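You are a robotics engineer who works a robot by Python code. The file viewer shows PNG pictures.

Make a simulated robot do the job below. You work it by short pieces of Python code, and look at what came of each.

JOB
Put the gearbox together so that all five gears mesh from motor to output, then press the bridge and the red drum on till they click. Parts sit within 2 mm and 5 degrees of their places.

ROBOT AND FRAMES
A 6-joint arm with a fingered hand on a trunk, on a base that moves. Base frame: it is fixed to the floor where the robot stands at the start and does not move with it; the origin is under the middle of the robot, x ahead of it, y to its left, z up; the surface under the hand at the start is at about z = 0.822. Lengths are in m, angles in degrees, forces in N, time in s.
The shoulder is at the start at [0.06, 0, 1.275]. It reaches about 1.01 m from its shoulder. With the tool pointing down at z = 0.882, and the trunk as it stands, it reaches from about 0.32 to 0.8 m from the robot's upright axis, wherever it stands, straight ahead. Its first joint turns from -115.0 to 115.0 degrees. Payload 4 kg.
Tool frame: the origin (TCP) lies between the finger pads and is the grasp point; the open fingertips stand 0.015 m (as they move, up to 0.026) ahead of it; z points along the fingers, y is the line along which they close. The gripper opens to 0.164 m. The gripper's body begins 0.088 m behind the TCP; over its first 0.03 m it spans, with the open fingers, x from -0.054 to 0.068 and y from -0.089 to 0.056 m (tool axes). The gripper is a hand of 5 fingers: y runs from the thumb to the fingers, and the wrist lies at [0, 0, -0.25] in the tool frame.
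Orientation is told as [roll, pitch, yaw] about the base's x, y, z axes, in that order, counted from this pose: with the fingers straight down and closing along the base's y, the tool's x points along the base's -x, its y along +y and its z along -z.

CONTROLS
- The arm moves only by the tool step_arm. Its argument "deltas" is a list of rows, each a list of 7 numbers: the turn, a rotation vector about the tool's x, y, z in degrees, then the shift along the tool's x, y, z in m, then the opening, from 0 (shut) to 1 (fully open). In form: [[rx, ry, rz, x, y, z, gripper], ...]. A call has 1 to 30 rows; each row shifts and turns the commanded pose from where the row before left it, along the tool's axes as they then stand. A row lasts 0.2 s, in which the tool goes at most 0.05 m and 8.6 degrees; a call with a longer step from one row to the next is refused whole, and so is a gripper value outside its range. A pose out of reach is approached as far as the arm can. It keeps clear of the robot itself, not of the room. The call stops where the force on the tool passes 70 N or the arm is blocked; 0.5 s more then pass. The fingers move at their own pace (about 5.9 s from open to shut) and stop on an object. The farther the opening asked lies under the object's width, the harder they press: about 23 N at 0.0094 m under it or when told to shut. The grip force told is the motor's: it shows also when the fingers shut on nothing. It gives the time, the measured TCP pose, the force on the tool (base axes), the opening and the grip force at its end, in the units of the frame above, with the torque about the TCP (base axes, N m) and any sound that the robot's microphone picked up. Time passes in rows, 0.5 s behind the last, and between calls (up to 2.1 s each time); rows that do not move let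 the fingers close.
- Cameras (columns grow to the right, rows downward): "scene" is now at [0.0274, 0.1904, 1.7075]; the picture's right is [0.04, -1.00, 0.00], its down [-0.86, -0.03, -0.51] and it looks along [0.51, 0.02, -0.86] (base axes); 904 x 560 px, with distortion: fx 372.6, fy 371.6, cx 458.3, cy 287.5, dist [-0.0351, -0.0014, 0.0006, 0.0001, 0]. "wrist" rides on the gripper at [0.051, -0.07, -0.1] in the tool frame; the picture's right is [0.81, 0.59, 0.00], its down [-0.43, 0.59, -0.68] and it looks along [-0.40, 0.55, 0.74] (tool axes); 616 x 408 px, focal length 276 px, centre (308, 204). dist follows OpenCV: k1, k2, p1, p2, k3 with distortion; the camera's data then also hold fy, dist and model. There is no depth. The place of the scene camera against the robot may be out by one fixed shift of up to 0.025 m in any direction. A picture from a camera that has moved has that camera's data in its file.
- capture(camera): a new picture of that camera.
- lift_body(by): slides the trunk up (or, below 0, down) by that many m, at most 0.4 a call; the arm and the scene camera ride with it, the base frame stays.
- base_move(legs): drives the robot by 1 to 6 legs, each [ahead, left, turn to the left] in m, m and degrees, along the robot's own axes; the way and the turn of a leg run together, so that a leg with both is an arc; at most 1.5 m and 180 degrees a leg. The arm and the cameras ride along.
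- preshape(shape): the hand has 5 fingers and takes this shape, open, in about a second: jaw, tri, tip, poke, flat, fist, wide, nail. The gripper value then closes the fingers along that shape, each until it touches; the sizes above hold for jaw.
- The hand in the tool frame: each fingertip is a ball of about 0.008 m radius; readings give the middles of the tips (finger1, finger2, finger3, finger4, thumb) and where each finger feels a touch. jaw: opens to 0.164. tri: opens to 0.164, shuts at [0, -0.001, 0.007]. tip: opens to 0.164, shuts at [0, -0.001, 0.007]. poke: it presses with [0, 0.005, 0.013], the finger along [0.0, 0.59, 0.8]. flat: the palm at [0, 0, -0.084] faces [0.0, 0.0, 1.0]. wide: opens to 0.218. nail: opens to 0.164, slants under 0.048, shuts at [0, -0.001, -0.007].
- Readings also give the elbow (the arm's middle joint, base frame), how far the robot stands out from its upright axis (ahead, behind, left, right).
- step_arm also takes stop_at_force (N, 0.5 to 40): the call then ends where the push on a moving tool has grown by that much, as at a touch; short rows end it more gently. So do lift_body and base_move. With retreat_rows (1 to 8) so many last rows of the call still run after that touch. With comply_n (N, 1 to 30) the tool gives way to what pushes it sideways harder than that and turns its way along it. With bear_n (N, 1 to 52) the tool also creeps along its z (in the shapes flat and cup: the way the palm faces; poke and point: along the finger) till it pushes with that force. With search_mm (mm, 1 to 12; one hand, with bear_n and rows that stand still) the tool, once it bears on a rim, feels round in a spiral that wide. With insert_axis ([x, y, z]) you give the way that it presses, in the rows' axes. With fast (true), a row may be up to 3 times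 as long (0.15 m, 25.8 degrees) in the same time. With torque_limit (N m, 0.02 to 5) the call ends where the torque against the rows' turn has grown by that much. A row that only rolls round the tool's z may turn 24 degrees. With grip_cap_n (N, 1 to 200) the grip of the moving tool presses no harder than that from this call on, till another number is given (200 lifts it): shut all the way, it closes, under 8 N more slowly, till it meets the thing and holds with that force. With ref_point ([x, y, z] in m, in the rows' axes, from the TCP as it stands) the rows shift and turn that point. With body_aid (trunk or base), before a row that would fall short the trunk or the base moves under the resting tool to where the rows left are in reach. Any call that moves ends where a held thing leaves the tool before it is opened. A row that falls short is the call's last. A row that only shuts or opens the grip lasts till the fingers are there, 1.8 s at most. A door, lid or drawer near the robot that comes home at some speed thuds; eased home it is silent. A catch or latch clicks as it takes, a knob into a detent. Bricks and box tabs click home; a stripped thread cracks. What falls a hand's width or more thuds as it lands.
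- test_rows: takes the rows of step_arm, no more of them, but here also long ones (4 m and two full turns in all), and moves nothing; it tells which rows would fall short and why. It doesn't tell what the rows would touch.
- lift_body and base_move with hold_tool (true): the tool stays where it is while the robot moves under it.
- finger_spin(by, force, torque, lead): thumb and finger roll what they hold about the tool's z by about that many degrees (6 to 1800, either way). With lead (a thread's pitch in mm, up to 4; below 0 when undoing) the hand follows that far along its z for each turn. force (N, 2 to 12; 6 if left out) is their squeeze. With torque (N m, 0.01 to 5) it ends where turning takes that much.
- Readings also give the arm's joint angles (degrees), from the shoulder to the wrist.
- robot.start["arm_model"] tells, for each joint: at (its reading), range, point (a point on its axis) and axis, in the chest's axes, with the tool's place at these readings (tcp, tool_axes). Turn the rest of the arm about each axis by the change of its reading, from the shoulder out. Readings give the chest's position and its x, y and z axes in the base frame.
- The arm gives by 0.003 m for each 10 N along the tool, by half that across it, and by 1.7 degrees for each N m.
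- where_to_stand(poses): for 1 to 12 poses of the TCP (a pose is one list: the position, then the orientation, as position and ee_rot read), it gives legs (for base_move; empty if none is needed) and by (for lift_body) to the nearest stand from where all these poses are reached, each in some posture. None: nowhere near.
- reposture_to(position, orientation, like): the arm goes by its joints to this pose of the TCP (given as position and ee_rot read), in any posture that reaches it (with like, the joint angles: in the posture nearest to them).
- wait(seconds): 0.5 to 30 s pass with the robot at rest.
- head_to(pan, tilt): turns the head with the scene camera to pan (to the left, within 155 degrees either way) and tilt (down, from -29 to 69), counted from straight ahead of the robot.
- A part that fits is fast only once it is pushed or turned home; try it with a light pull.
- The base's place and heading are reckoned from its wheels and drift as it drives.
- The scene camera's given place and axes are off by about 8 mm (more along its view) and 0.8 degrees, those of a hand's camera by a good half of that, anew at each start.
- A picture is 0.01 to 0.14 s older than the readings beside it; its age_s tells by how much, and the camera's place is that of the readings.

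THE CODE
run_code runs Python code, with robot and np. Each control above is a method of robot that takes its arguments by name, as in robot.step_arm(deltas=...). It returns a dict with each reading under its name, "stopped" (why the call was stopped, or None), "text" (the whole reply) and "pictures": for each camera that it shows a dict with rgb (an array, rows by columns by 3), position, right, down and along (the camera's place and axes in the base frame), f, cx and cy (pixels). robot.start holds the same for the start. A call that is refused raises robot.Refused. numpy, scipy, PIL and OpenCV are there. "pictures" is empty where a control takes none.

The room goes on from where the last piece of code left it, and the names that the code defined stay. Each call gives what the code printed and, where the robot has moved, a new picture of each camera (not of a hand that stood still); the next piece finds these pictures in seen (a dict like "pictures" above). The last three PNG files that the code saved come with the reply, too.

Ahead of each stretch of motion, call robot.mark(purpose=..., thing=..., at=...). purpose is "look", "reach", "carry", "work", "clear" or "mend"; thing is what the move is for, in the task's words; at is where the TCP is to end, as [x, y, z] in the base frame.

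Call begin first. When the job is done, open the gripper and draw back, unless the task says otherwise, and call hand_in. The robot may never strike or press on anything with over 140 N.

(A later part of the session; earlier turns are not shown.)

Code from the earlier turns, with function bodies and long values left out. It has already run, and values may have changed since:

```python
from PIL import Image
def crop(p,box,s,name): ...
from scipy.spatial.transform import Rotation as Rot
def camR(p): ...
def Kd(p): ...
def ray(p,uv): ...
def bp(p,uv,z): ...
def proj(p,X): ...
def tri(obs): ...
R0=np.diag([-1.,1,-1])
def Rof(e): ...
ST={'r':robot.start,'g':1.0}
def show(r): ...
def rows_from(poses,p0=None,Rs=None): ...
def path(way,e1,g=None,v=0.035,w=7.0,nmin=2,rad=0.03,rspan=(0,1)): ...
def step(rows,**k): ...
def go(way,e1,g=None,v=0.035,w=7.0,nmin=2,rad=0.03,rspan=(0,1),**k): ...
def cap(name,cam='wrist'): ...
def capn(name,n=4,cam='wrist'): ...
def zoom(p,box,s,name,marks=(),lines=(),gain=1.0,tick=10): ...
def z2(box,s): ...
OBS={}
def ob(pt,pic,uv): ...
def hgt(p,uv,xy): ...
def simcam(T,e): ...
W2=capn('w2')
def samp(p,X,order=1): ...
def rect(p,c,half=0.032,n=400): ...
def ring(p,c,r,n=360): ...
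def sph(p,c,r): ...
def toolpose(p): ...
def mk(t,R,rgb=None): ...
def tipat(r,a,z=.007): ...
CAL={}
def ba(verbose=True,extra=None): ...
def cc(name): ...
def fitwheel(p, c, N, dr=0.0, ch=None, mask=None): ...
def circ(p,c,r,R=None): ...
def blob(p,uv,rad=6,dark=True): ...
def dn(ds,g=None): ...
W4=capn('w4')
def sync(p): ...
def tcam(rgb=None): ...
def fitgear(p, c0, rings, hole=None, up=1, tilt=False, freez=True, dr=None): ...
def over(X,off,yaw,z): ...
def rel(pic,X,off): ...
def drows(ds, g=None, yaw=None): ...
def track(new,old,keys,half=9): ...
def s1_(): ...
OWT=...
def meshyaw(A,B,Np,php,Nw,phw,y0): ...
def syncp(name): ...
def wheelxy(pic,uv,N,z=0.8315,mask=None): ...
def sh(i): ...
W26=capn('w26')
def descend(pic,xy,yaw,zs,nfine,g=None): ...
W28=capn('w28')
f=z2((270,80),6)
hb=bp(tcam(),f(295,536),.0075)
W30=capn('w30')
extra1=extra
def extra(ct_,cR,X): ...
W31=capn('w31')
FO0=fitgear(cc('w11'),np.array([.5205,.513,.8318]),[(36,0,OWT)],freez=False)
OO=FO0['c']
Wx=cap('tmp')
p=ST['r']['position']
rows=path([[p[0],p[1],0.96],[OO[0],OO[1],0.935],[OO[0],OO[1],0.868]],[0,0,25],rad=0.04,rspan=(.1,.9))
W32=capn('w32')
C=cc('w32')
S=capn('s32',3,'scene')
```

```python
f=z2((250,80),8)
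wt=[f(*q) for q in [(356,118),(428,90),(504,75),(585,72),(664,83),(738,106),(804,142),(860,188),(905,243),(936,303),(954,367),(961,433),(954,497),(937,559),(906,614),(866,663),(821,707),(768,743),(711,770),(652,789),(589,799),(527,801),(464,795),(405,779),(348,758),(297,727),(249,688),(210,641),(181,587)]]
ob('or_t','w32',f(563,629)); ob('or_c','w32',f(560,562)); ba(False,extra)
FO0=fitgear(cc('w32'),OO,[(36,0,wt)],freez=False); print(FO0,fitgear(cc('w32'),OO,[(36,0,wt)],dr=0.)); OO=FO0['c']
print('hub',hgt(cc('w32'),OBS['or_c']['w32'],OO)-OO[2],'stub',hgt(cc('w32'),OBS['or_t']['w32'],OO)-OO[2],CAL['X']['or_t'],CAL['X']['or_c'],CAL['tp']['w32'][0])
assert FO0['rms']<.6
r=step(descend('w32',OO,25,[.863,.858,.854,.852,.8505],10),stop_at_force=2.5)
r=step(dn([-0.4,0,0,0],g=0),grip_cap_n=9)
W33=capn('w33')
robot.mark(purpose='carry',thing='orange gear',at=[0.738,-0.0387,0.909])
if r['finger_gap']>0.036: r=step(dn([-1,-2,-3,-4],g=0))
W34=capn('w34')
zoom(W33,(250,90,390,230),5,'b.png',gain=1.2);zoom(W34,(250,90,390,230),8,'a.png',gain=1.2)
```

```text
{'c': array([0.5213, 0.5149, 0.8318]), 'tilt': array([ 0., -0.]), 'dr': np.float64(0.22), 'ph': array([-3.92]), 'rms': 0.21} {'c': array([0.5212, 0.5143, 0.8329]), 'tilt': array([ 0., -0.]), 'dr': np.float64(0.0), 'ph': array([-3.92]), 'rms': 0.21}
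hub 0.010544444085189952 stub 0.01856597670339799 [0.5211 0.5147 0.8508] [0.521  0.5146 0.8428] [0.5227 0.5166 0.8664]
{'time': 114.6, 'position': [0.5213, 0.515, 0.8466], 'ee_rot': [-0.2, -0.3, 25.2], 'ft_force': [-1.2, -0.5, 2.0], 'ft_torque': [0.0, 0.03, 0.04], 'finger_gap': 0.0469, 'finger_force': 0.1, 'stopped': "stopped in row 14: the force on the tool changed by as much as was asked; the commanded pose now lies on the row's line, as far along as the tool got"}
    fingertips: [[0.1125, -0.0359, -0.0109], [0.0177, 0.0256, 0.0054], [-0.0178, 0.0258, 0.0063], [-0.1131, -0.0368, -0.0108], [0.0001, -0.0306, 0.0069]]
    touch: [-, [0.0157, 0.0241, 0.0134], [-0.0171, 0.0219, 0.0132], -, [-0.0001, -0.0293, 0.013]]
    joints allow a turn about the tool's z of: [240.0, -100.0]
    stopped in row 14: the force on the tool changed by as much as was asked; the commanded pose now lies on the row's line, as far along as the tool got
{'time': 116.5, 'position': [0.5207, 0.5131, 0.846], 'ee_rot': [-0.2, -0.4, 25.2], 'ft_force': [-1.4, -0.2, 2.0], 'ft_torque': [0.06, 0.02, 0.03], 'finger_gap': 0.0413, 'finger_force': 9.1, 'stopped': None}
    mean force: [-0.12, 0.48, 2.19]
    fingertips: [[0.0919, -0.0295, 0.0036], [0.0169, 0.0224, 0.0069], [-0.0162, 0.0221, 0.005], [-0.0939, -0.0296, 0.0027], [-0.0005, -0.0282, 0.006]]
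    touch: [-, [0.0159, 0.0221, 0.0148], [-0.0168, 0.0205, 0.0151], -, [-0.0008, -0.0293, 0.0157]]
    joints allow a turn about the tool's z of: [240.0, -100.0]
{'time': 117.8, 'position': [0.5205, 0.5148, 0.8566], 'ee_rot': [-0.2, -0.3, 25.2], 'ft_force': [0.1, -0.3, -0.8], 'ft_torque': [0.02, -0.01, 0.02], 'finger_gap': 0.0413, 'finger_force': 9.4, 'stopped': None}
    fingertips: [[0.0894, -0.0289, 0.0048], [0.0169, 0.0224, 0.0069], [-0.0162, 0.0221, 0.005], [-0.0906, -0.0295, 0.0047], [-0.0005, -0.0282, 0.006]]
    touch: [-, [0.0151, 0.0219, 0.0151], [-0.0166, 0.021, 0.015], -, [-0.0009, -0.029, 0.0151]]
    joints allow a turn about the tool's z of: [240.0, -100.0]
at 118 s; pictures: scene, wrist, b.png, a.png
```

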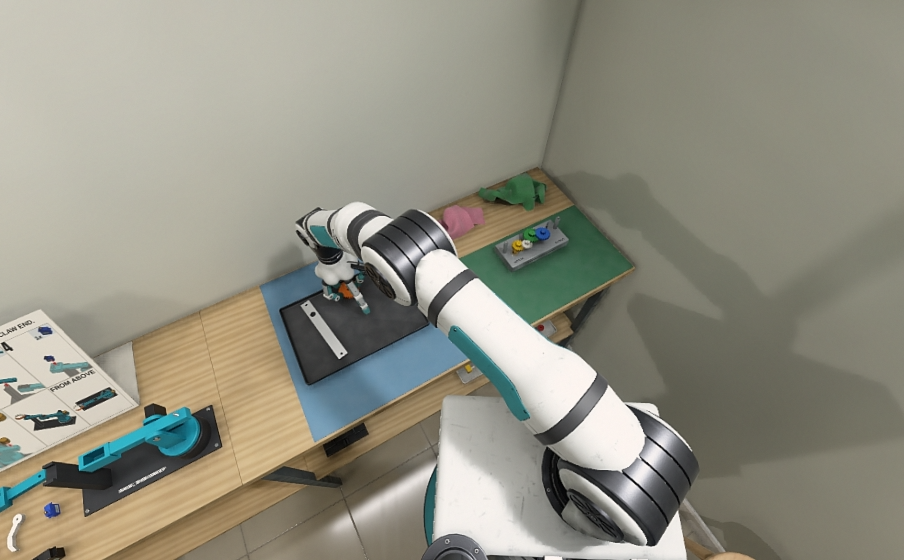

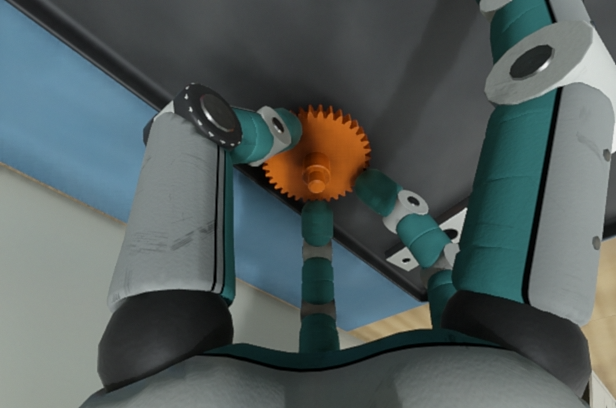

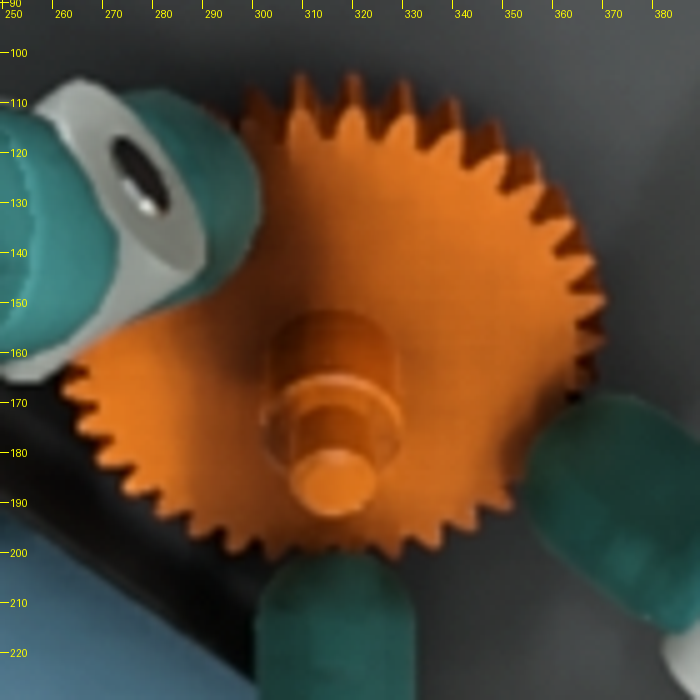

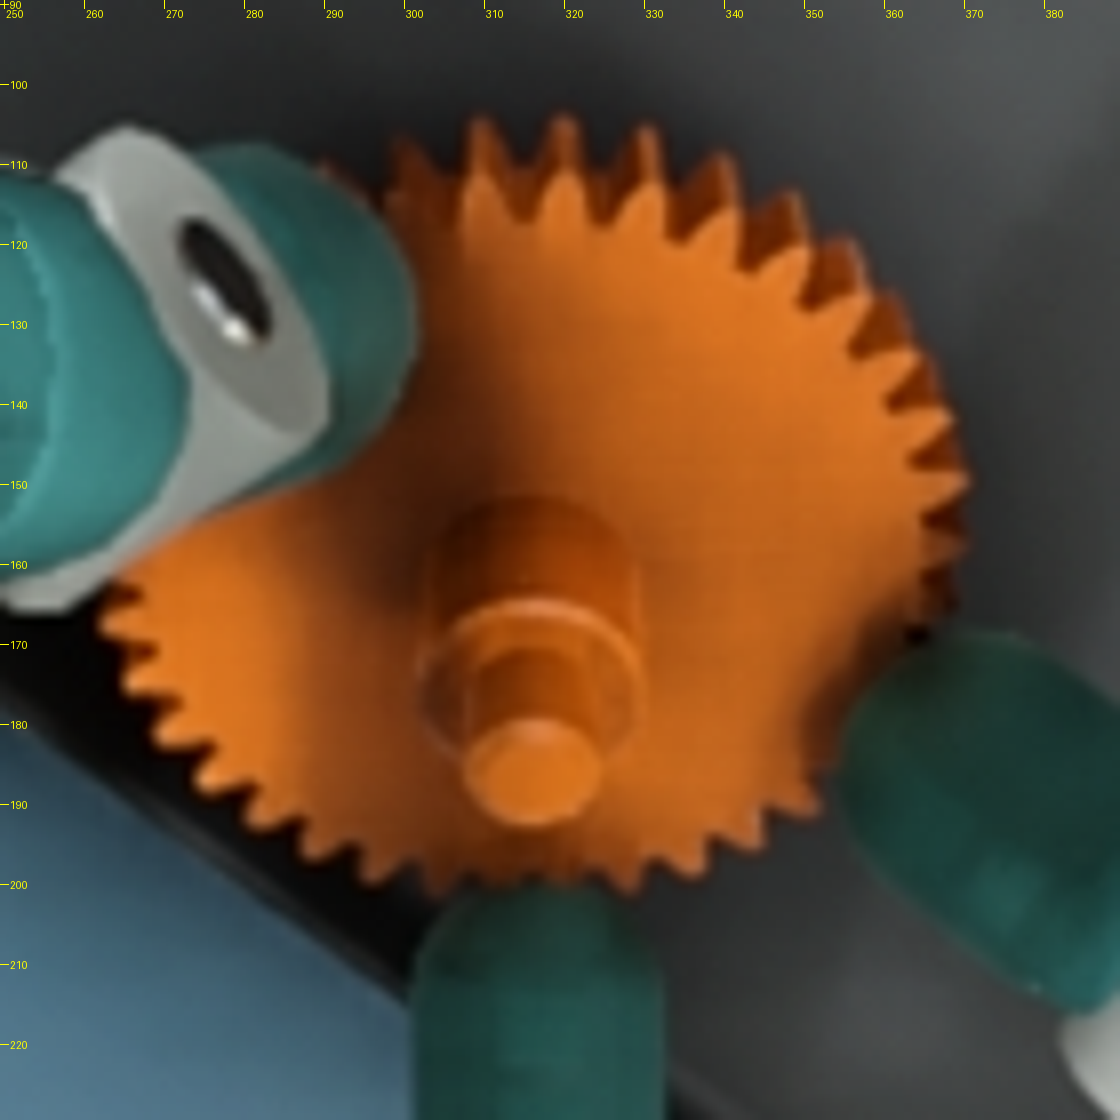

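```python
f=z2((250,90),8)
ow=[f(*q) for q in [(481,172),(566,172),(652,185),(733,210),(808,246),(870,293),(920,352),(953,415),(970,481),(966,548),(819,812),(762,850),(700,878),(633,893),(436,897),(367,883),(303,859),(246,826),(197,789),(155,743),(122,688),(99,626)]]
for kw in (dict(dr=0.),dict(dr=0.,tilt=True),dict(freez=False)):
    FO=fitgear(tcam(),np.array([0,0,.0153]),[(36,0,ow)],up=-1,**kw); print(FO)
print(bp(tcam(),f(533,773),.0153-.019))
phb=180-2.0+15.4
y=meshyaw(sh(4),sh(5),9,phb,36,FO['ph'][0],-58); print(y)
sync(W34); p=ST['r']['position']; s=sh(5)
r=go([[p[0],p[1],0.97],[s[0],s[1],0.98],[s[0],s[1],0.958]],[0,0,y],rad=0.06,rspan=(.1,.9))
W35=capn('w35'); C=cc('w35'); print(toolpose(W35)[0])
zoom(W35,(240,10,440,210),6,'a.png',marks=[proj(C,CAL['X'][k]) for k in ('s2_t','s3_t','s5_c','p2_c')]+[proj(C,sh(4))],gain=1.1)
```

```text
{'c': array([-0.001 , -0.0004,  0.0149]), 'tilt': array([0., 0.]), 'dr': np.float64(0.0), 'ph': array([-0.54]), 'rms': 0.3}
{'c': array([-0.0008, -0.0007,  0.0144]), 'tilt': array([0.61, 0.47]), 'dr': np.float64(0.0), 'ph': array([-0.67]), 'rms': 0.26}
{'c': array([-0.0011, -0.0002,  0.0153]), 'tilt': array([0., 0.]), 'dr': np.float64(0.09), 'ph': array([-0.54]), 'rms': 0.3}
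[-0.0012 -0.0002 -0.0037]
-57.558015902590206
{'time': 122.9, 'position': [0.7376, -0.0408, 0.9567], 'ee_rot': [-0.3, 0.2, -57.3], 'ft_force': [-0.1, 0.4, -1.4], 'ft_torque': [-0.02, -0.02, -0.01], 'finger_gap': 0.0413, 'finger_force': 9.4, 'stopped': None}
    fingertips: [[0.0894, -0.0289, 0.0048], [0.0169, 0.0224, 0.0069], [-0.0162, 0.0221, 0.005], [-0.0886, -0.0286, 0.0047], [-0.0005, -0.0282, 0.006]]
    touch: [-, [0.0156, 0.0225, 0.0149], [-0.018, 0.0197, 0.0154], -, [-0.0007, -0.03, 0.0154]]
    joints allow a turn about the tool's z of: [200.0, -130.0]
[ 0.7374 -0.0408  0.9565]
at 123 s; pictures: scene, wrist, a.png
```

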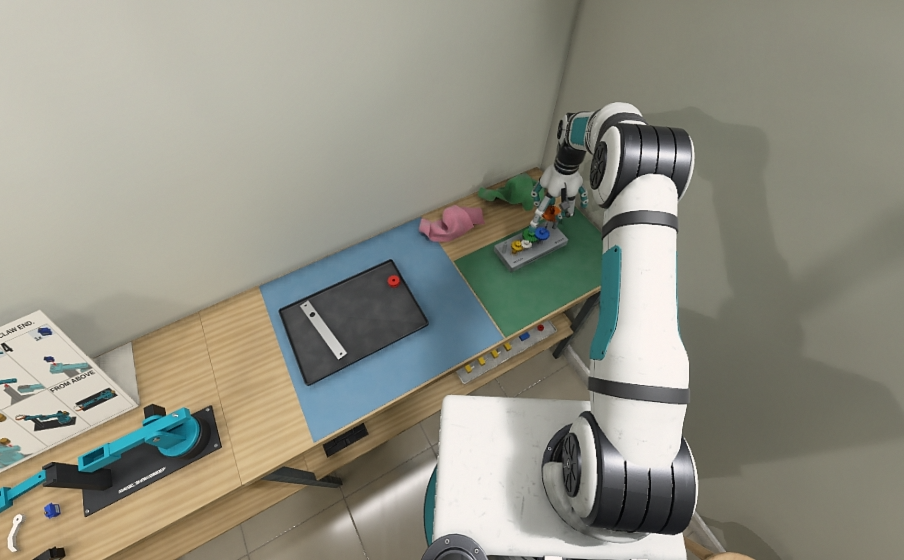

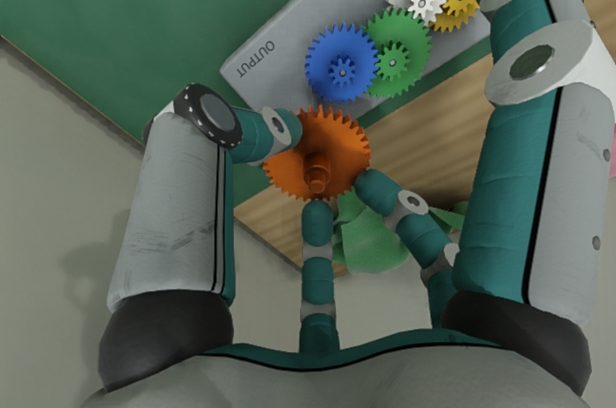

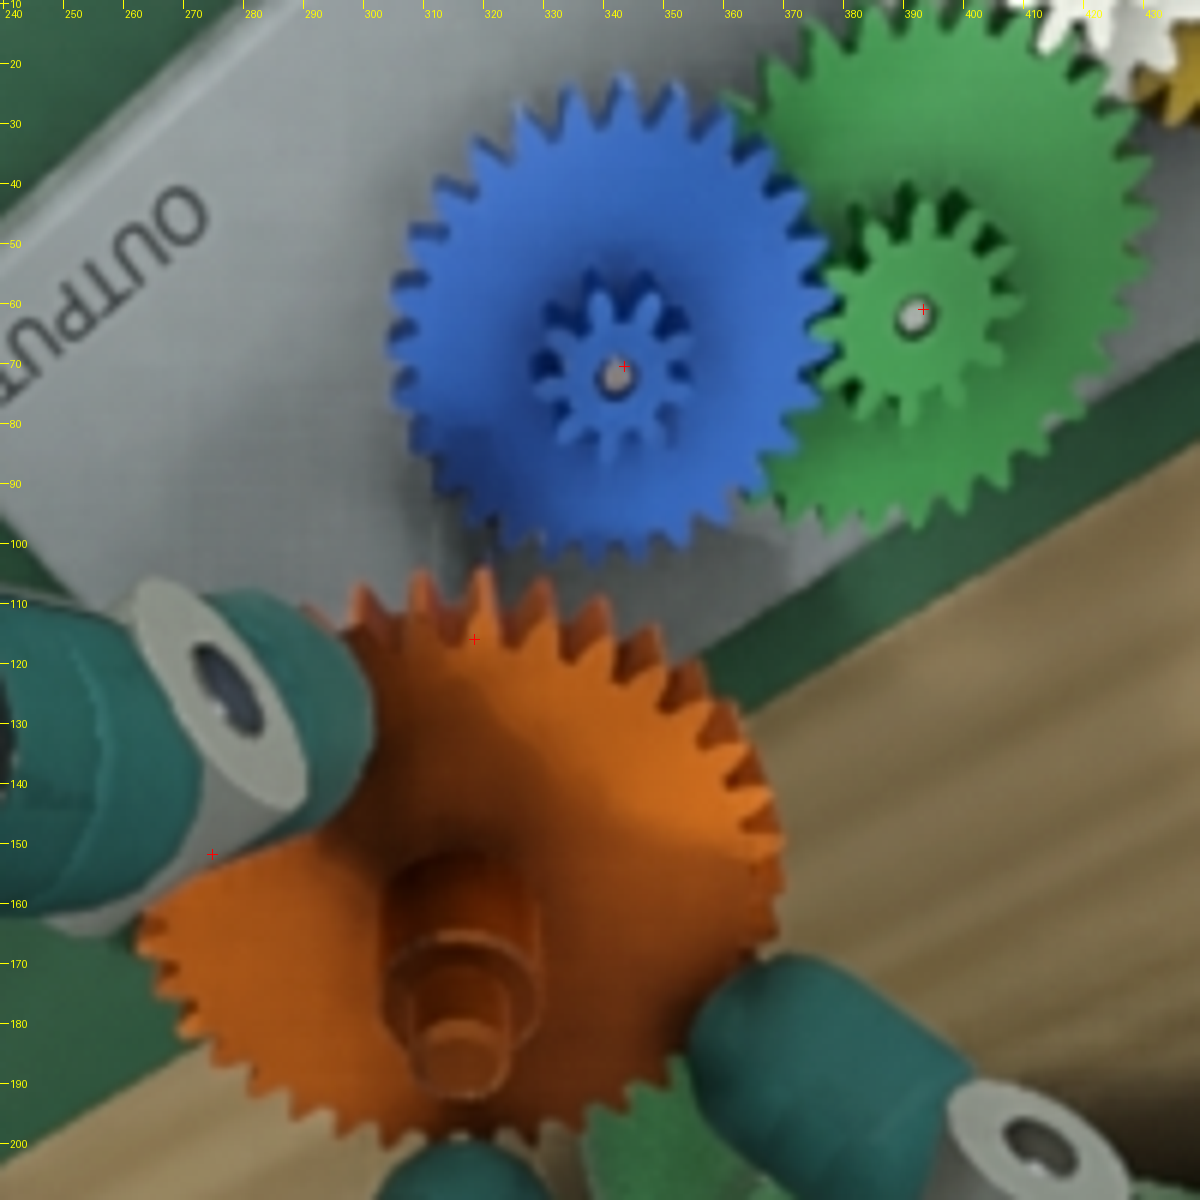

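```python
f=z2((240,10),6)
ob('s4_t','w35',f(616,376)); ob('s3_t','w35',f(914,317)); print(track('w35','w31',['O3','O4'])); ba(False,extra)
bp2=[f(*q) for q in [(596,292),(654,292),(690,339),(692,397),(658,445),(606,461),(558,443),(535,390),(549,329)]]
F=fitgear(cc('w35'),sh(4)+[0,0,.001],[(9,0,bp2)],freez=False); print(F,phb%40,sh(4))
y=meshyaw(sh(4),sh(5),9,F['ph'][0],36,FO['ph'][0],-58); print(y)
ho=np.array([-.0010,-.0003])
syncp('w35'); T=over(sh(5),ho,y,sh(5)[2]+.0223+.0035); print(T)
r=go([T],[0,0,y],nmin=5)
W36=capn('w36'); C=cc('w36')
print(track('w36','w35',['s4_t','s3_t']),track('w36','w31',['O3','O4']),track('w36','w25',['s2_t']))
zoom(W36,(240,10,460,210),5,'a.png',marks=[proj(C,CAL['X'][k]) for k in ('s2_t','s3_t','s4_t','O3')],gain=1.1)
ba(False,extra); print(rel('w36',sh(5),[ho[0],ho[1],.0223]),sh(5))
print({k:(proj(cc('w36'),CAL['X'][k])-o['w36']).round(1) for k,o in OBS.items() if 'w36' in o})
```

```text
{'O3': (array([269.4 ,  44.53]), 0.83), 'O4': (array([245.89,  66.19]), 0.96)}
{'c': array([ 0.7085, -0.024 ,  0.8936]), 'tilt': array([-0., -0.]), 'dr': np.float64(-0.38), 'ph': array([-5.65]), 'rms': 0.24} 33.400000000000006 [ 0.7084 -0.0238  0.8926]
-57.82801078380485
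[ 0.7382 -0.0381  0.9256]
{'time': 124.1, 'position': [0.7399, -0.0379, 0.9261], 'ee_rot': [0.1, -0.1, -58.3], 'ft_force': [0.4, 0.0, -0.3], 'ft_torque': [0.0, 0.0, 0.04], 'finger_gap': 0.0413, 'finger_force': 9.2, 'stopped': None}
    fingertips: [[0.0894, -0.0289, 0.0048], [0.0169, 0.0224, 0.0069], [-0.0162, 0.0221, 0.005], [-0.0886, -0.0286, 0.0047], [-0.0005, -0.0282, 0.006]]
    touch: [-, [0.0159, 0.0219, 0.0156], [-0.0182, 0.0214, 0.0155], -, [-0.0005, -0.0289, 0.0152]]
    joints allow a turn about the tool's z of: [200.0, -130.0]
{'s4_t': (array([340.15,  87.68]), 0.9), 's3_t': (array([398.86,  74.46]), 0.96)} {'O3': (array([256.51,  53.96]), 0.89), 'O4': (array([231.21,  78.93]), 0.98)} {'s2_t': (array([442.47,  11.96]), 0.1)}
[-0.0013 -0.0012 -0.0036] [ 0.7384 -0.0391  0.8998]
{'s3_t': array([-0. , -0.1]), 's4_t': array([ 0.1, -0.2]), 'O3': array([0.2, 0.3]), 'O4': array([-0. ,  0.1])}
at 124 s; pictures: scene, wrist, a.png
```

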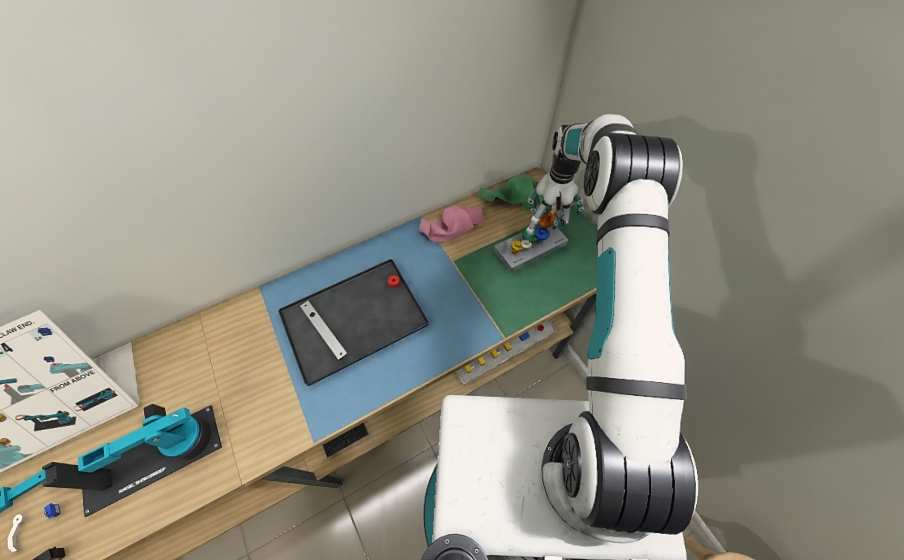

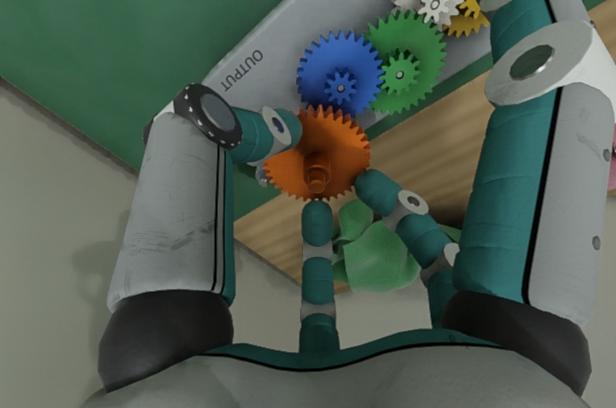

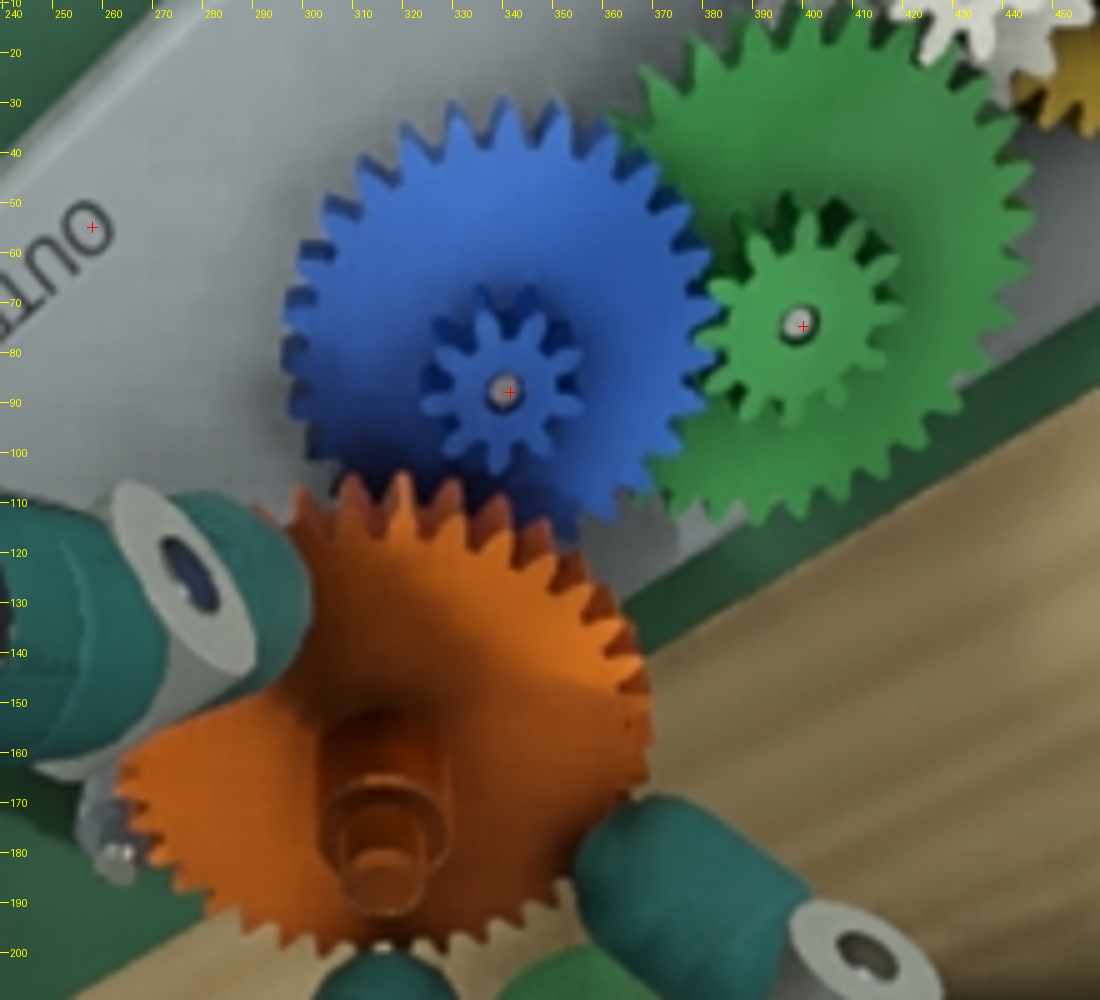

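```python
print(Rot.from_matrix(CAL['tp']['w36'][1]@R0).as_euler('xyz',degrees=True))
r=step(drows([(-.7,-.7,-.6),(-.6,-.5,-.8)]+[(0,0,-1)]*23,yaw=[.2,.1]+[0]*23),stop_at_force=4)
W37=capn('w37'); print(track('w37','w36',['s4_t','s3_t','O3'])); ba(False,extra)
print(rel('w37',sh(5),[ho[0],ho[1],.0223]))
zoom(W37,(230,60,430,230),6,'a.png',gain=1.2,marks=[proj(cc('w37'),CAL['X'][k]) for k in ('p2_t','p2_c')])
```

```text
[  0.0661  -0.078  -58.2441]
{'time': 129.1, 'position': [0.7401, -0.0391, 0.9087], 'ee_rot': [0.0, 0.0, -57.8], 'ft_force': [-0.7, 1.3, 1.3], 'ft_torque': [0.01, 0.02, -0.01], 'finger_gap': 0.0413, 'finger_force': 9.2, 'stopped': "stopped in row 22: the force on the tool changed by as much as was asked; the commanded pose now lies on the row's line, as far along as the tool got"}
    fingertips: [[0.0894, -0.0289, 0.0048], [0.0169, 0.0224, 0.0069], [-0.0162, 0.0221, 0.005], [-0.0886, -0.0286, 0.0047], [-0.0005, -0.0282, 0.006]]
    touch: [-, [0.0162, 0.0221, 0.0149], [-0.0179, 0.0213, 0.0147], -, [-0.0008, -0.0287, 0.0147]]
    joints allow a turn about the tool's z of: [200.0, -130.0]
    stopped in row 22: the force on the tool changed by as much as was asked; the commanded pose now lies on the row's line, as far along as the tool got
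{'s4_t': (array([347.48, 104.37]), 0.93), 's3_t': (array([411.77,  90.48]), 0.99), 'O3': (array([255.5 ,  64.39]), 1.0)}
[-0.0006  0.0003  0.0141]
at 129 s; pictures: scene, wrist, a.png
```

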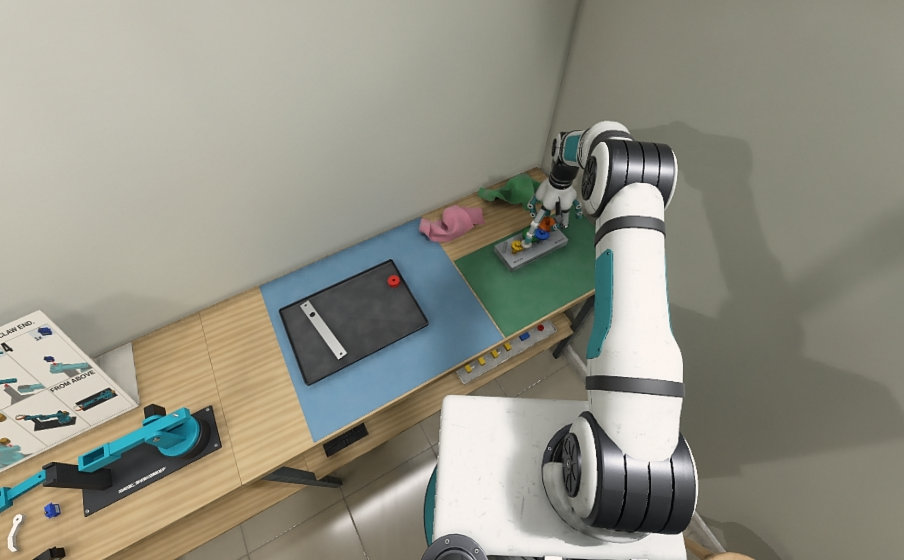

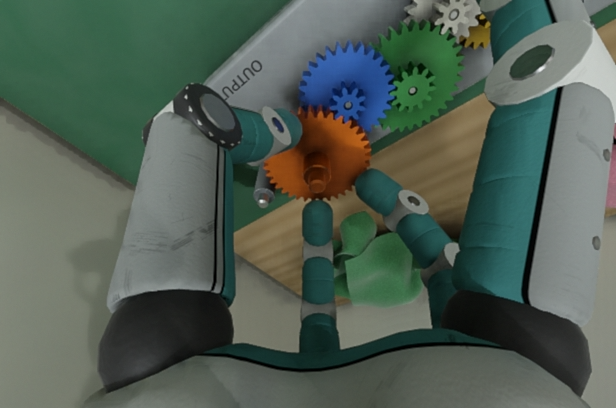

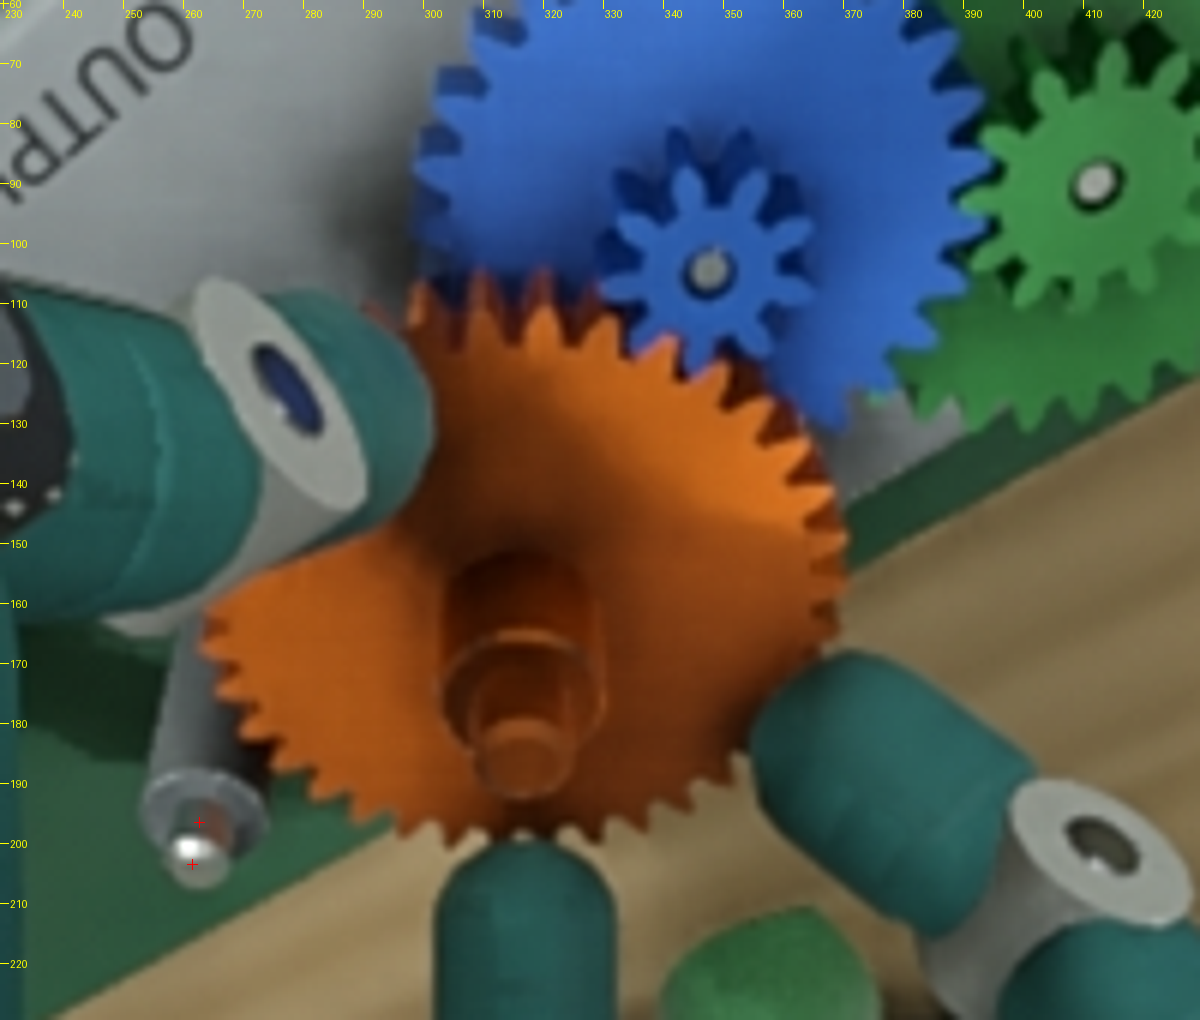

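```python
f=z2((230,60),6); ob('p2_t','w37',f(197,865)); ob('p2_c','w37',f(204,815)); ob('stub','w37',f(523,760))
def tile(items,name,H=520):
    ims=[]
    for p,box,gain in items:
        zoom(p,box,H//(box[3]-box[1]),'tmp.bmp',gain=gain); ims.append(np.array(Image.open('tmp.bmp')))
    Image.fromarray(np.hstack(ims)).save(name)
tile([(W2,(470,65,530,117),1),(W2,(390,205,450,257),1)],'a.png')
tile([(W28,(405,180,475,232),1.2),(W26,(400,175,460,227),1.2)],'b.png')
tile([(W32,(380,200,470,265),1.2),(W34,(380,215,470,280),1.2)],'c.png')
```

```text
at 129 s; pictures: a.png, b.png, c.png
```

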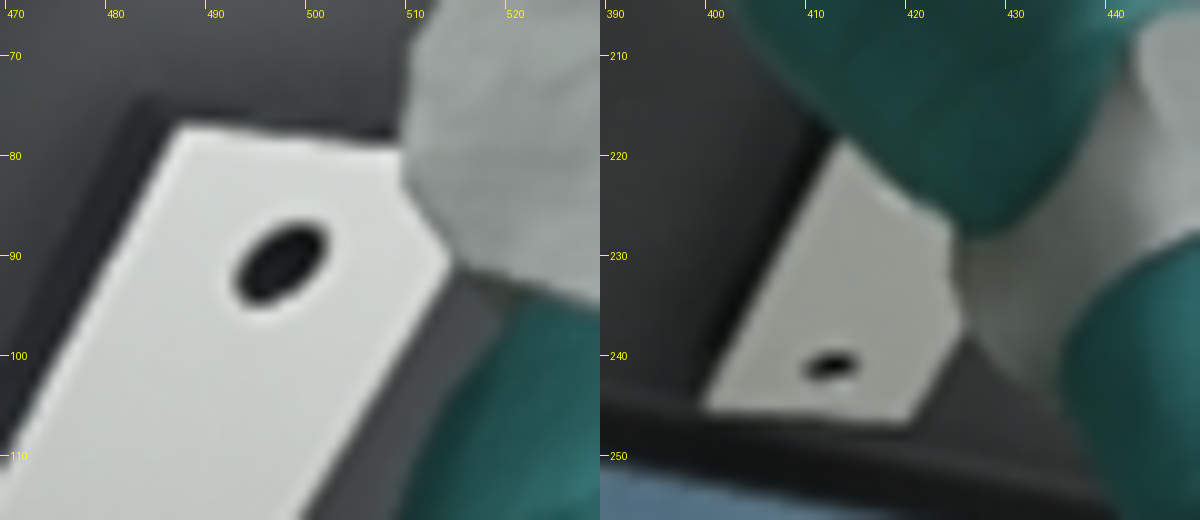

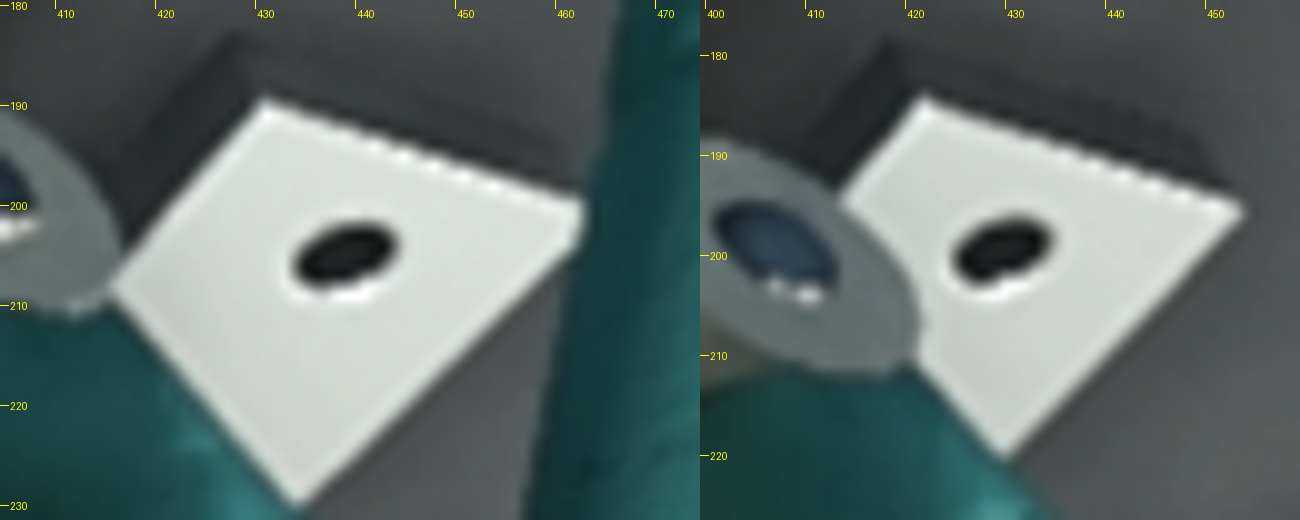

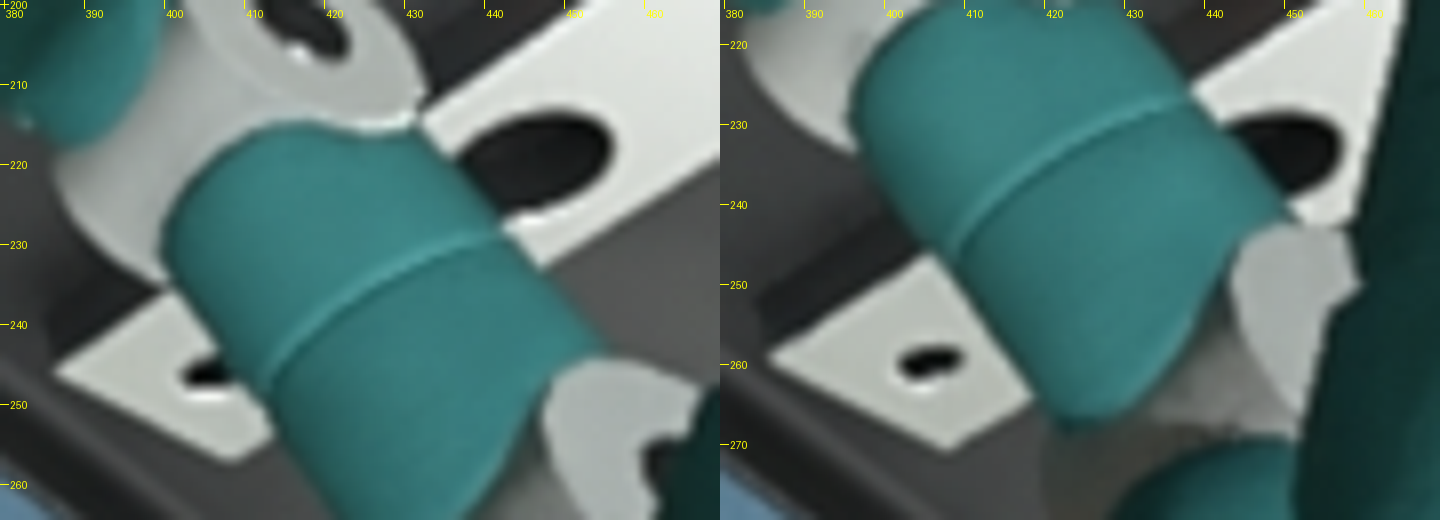

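```python
a1=z2((470,65),10);a2=lambda x,y:z2((390,205),10)(x-600,y);b1=z2((405,180),10);b2=lambda x,y:z2((400,175),10)(x-700,y);c1=z2((380,200),8);c2=lambda x,y:z2((380,215),8)(x-720,y)
ob('bn','w2',a1(281,264));ob('bn','w28',b1(346,256));ob('bn','w26',b2(1003,250))
ob('bnA','w2',a1(179,122));ob('bnA','w28',b1(262,96));ob('bnA','w26',b2(922,93))
ob('bf','w2',a2(832,366));ob('bf','w34',c2(931,362))
ob('bfA','w2',a2(698,411));ob('bfA','w32',c1(50,372));ob('bfA','w34',c2(765,356))
ob('bfB','w2',a2(909,425));ob('bfB','w32',c1(233,464));ob('bfB','w34',c2(947,453))
ob('red_t','w28',blob(W28,(56,214),8))
ba(False,extra); X=CAL['X']
for k in ('bn','bnA','bf','bfA','bfB','p1_c','p1_t','p2_c','p2_t','red_t','s5_c'): print(k,X[k])
print(np.linalg.norm(X['bn']-X['bf']),np.linalg.norm(X['p1_c']-X['p2_c']),np.linalg.norm(X['bfA']-X['bfB']),np.linalg.norm(bp(cc('w26'),b2(1247,210),X['bnA'][2])-X['bnA']))
print('thick',hgt(cc('w28'),b1(235,32),X['bnA'])-X['bnA'][2],hgt(cc('w34'),c2(755,300),X['bfA'])-X['bfA'][2])
big=bp(cc('w32'),c1(533,165),X['bf'][2]); print(big,np.linalg.norm(big-X['bf']),np.linalg.norm((X['p2_c']-X['s5_c'])[:2]), np.linalg.norm(bp(cc('w32'),c1(613,145),X['bf'][2])-big))
u=(X['p2_c']-X['p1_c'])[:2];u/=np.linalg.norm(u);print(np.degrees(np.arctan2(u[1],u[0])),u[0]*(X['s5_c']-X['p1_c'])[1]-u[1]*(X['s5_c']-X['p1_c'])[0])
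u=(X['bf']-X['bn'])[:2];print(np.degrees(np.arctan2(u[1],u[0])))
zoom(W4,(40,125,140,210),11,'a.png',gain=1.3)
```

```text
bn [0.3363 0.4988 0.8315]
bnA [0.3386 0.4833 0.8306]
bf [0.4688 0.6224 0.8329]
bfA [0.4849 0.6185 0.8333]
bfB [0.4665 0.6381 0.8334]
p1_c [0.6603 0.083  0.8947]
p1_t [0.6603 0.083  0.9006]
p2_c [ 0.7586 -0.0705  0.8946]
p2_t [ 0.7586 -0.0705  0.9007]
red_t [0.5572 0.392  0.8386]
s5_c [ 0.7385 -0.039   0.8853]
0.1812368108708601 0.18228843168253525 0.026811384113521554 0.02697884104932101
thick -0.006042673153183076 -0.0069249699133683285
[0.4417 0.5974 0.8329] 0.036913855536516195 0.037353758500915754 0.0068138322656943195
-57.35648224370181 4.299741172228422e-05
42.99863422039073
at 129 s; pictures: a.png
```

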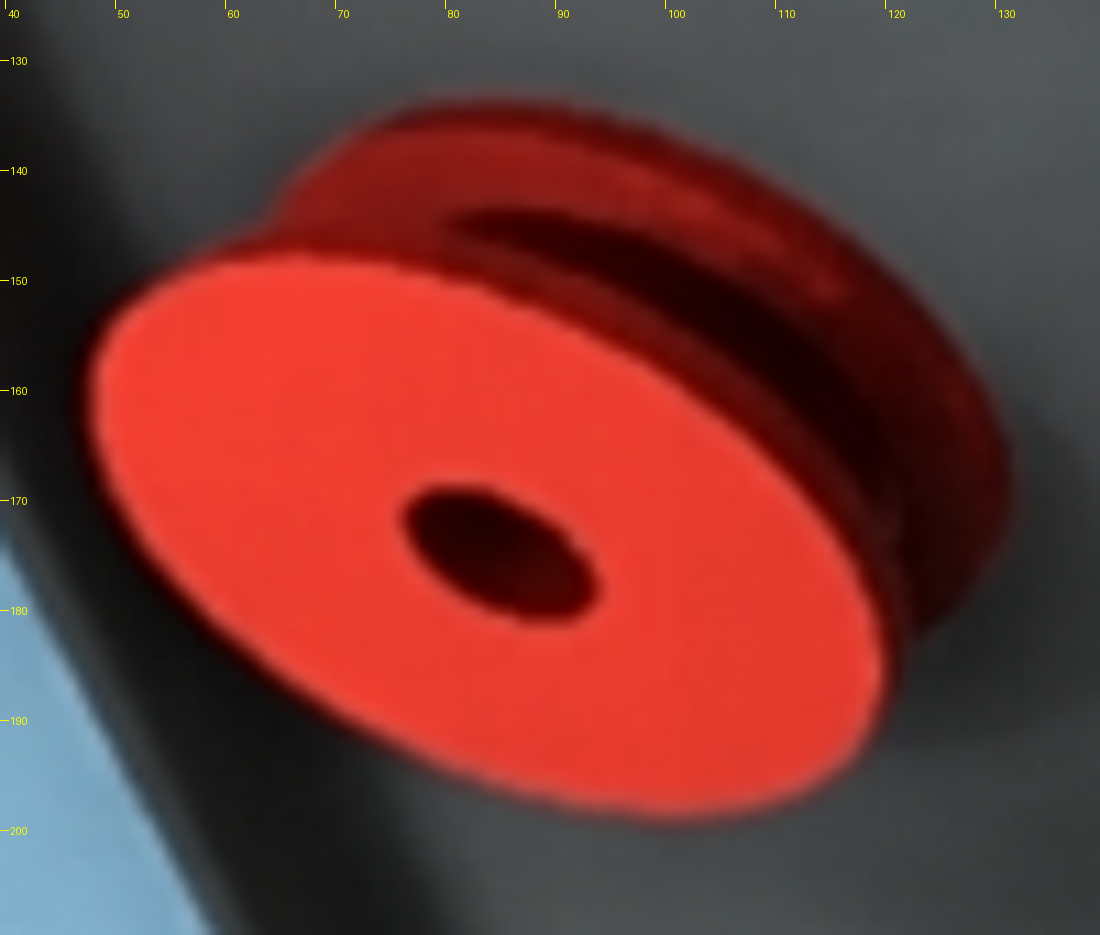

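```python
print([proj(tcam(),[x,-.0026,.015]) for x in (.091,-.054,-.091)])
BC=(X['bn']+X['bf'])/2; T=over(BC,[0,-.0026],43.0,0.868); print(T)
robot.mark(purpose='clear',thing='orange gear',at=[0.74,-0.039,0.965])
r=step(dn([0,0,-1],g=0.048/0.164))
robot.mark(purpose='reach',thing='bridge',at=[float(T[0]),float(T[1]),0.846])
Wx=capn('w38',3); sync(Wx); p=ST['r']['position']
rows=path([[p[0],p[1],0.975],[T[0],T[1],0.935],T],[0,0,43],rad=0.04,v=0.04,rspan=(.1,.9))
for x in rows[5:]: x[6]=0.021/0.164
r=step(rows)
W39=capn('w39'); C=cc('w39'); print(toolpose(W39)[0])
```

```text
[array([509.3871,  41.7317]), array([240.5905, 204.0479]), array([200.2584, 228.4029])]
[0.4008 0.5625 0.868 ]
{'time': 130.4, 'position': [0.7382, -0.0397, 0.9094], 'ee_rot': [0.0, -0.1, -57.8], 'ft_force': [-0.3, 0.2, 0.0], 'ft_torque': [0.0, 0.02, -0.01], 'finger_gap': 0.0479, 'finger_force': 0.1, 'stopped': None}
    fingertips: [[0.1131, -0.0371, -0.0107], [0.0191, 0.0267, 0.0067], [-0.0195, 0.0259, 0.0059], [-0.1116, -0.037, -0.011], [-0.0004, -0.0317, 0.0067]]
    joints allow a turn about the tool's z of: [200.0, -130.0]
{'time': 135.4, 'position': [0.4026, 0.5648, 0.8695], 'ee_rot': [0.0, -0.1, 42.8], 'ft_force': [0.4, 0.5, 0.1], 'ft_torque': [0.0, 0.02, -0.02], 'finger_gap': 0.0208, 'finger_force': 0.1, 'stopped': None}
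    fingertips: [[0.1128, -0.0359, -0.0108], [0.0107, 0.0149, 0.0068], [-0.0113, 0.0152, 0.007], [-0.1137, -0.0374, -0.0112], [0.0001, -0.0185, 0.007]]
    joints allow a turn about the tool's z of: [240.0, -90.0]
[0.4016 0.5644 0.8689]
at 135 s; pictures: scene, wrist
```

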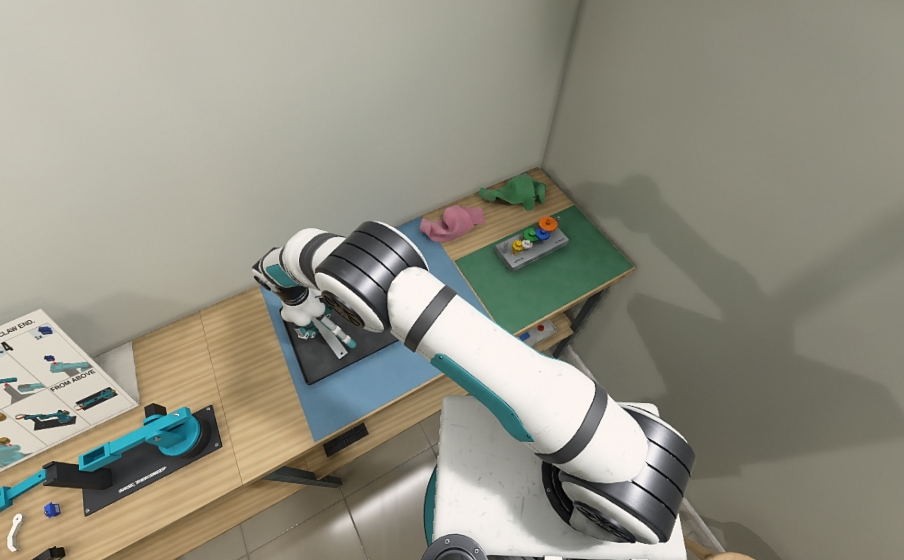

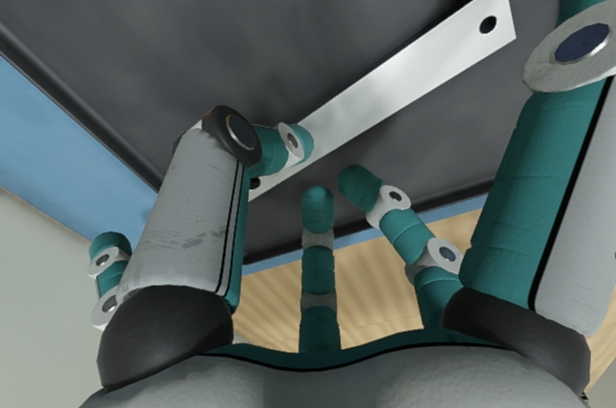

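```python
def edges(p,z,xsA,xsB,y0=-.003):
    C=tcam(p['rgb']); out=[]
    for xs,sg in ((xsA,-1),(xsB,1)):
        E=[]
        for x in xs:
            ys=y0+sg*np.linspace(.007,.020,131); s=samp(C,np.c_[x+0*ys,ys,z+0*ys],3).mean(1)
            s=np.mean([samp(C,np.c_[x+dx+0*ys,ys,z+0*ys]).mean(1) for dx in np.linspace(-.002,.002,9)],0)
            d=-np.gradient(np.convolve(np.pad(s,3,mode='edge'),np.ones(7)/7,'valid')); i=d.argmax(); w=np.clip(d-d[i]*.5,0,None)*(abs(np.arange(131)-i)<12); E.append((x,(w*ys).sum()/w.sum()))
        E=np.array(E); k=np.polyfit(E[:,0],E[:,1],1); out.append((k,np.std(E[:,1]-np.polyval(k,E[:,0]))))
    (kA,eA),(kB,eB)=out
    print('y at 0: %.2f %.2f  width(x=.04) %.2f  mid0 %.2f  angle %.2f %.2f  sd %.2f %.2f'%(kA[1]*1e3,kB[1]*1e3,np.polyval(kB-kA,.04)*1e3,(kA[1]+kB[1])*500,np.degrees(kA[0]),np.degrees(kB[0]),eA*1e3,eB*1e3)); return kA,kB
h=blob(W39,(488,24),12); ob('bn','w39',h); ba(False,extra); print(h,CAL['X']['bn'],CAL['tp']['w39'][0])
for z in (.036,.038):
    edges(W39,z,np.linspace(.01,.075,12),np.linspace(-.005,.09,16)); print(bp(tcam(),h,z))
zoom(W39,(420,0,540,80),8,'a.png',marks=[h])
```

```text
(np.float64(487.5938338131444), np.float64(24.263440860215052)) [0.3361 0.4986 0.8318] [0.4019 0.5643 0.8687]
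y at 0: -16.02 10.02  width(x=.04) 26.01  mid0 -3.00  angle -0.41 -0.46  sd 0.01 0.03
[ 0.0927 -0.0038  0.036 ]
y at 0: -15.26 11.16  width(x=.04) 26.37  mid0 -2.05  angle -0.41 -0.46  sd 0.01 0.03
[ 0.0934 -0.0028  0.038 ]
at 135 s; pictures: a.png
```

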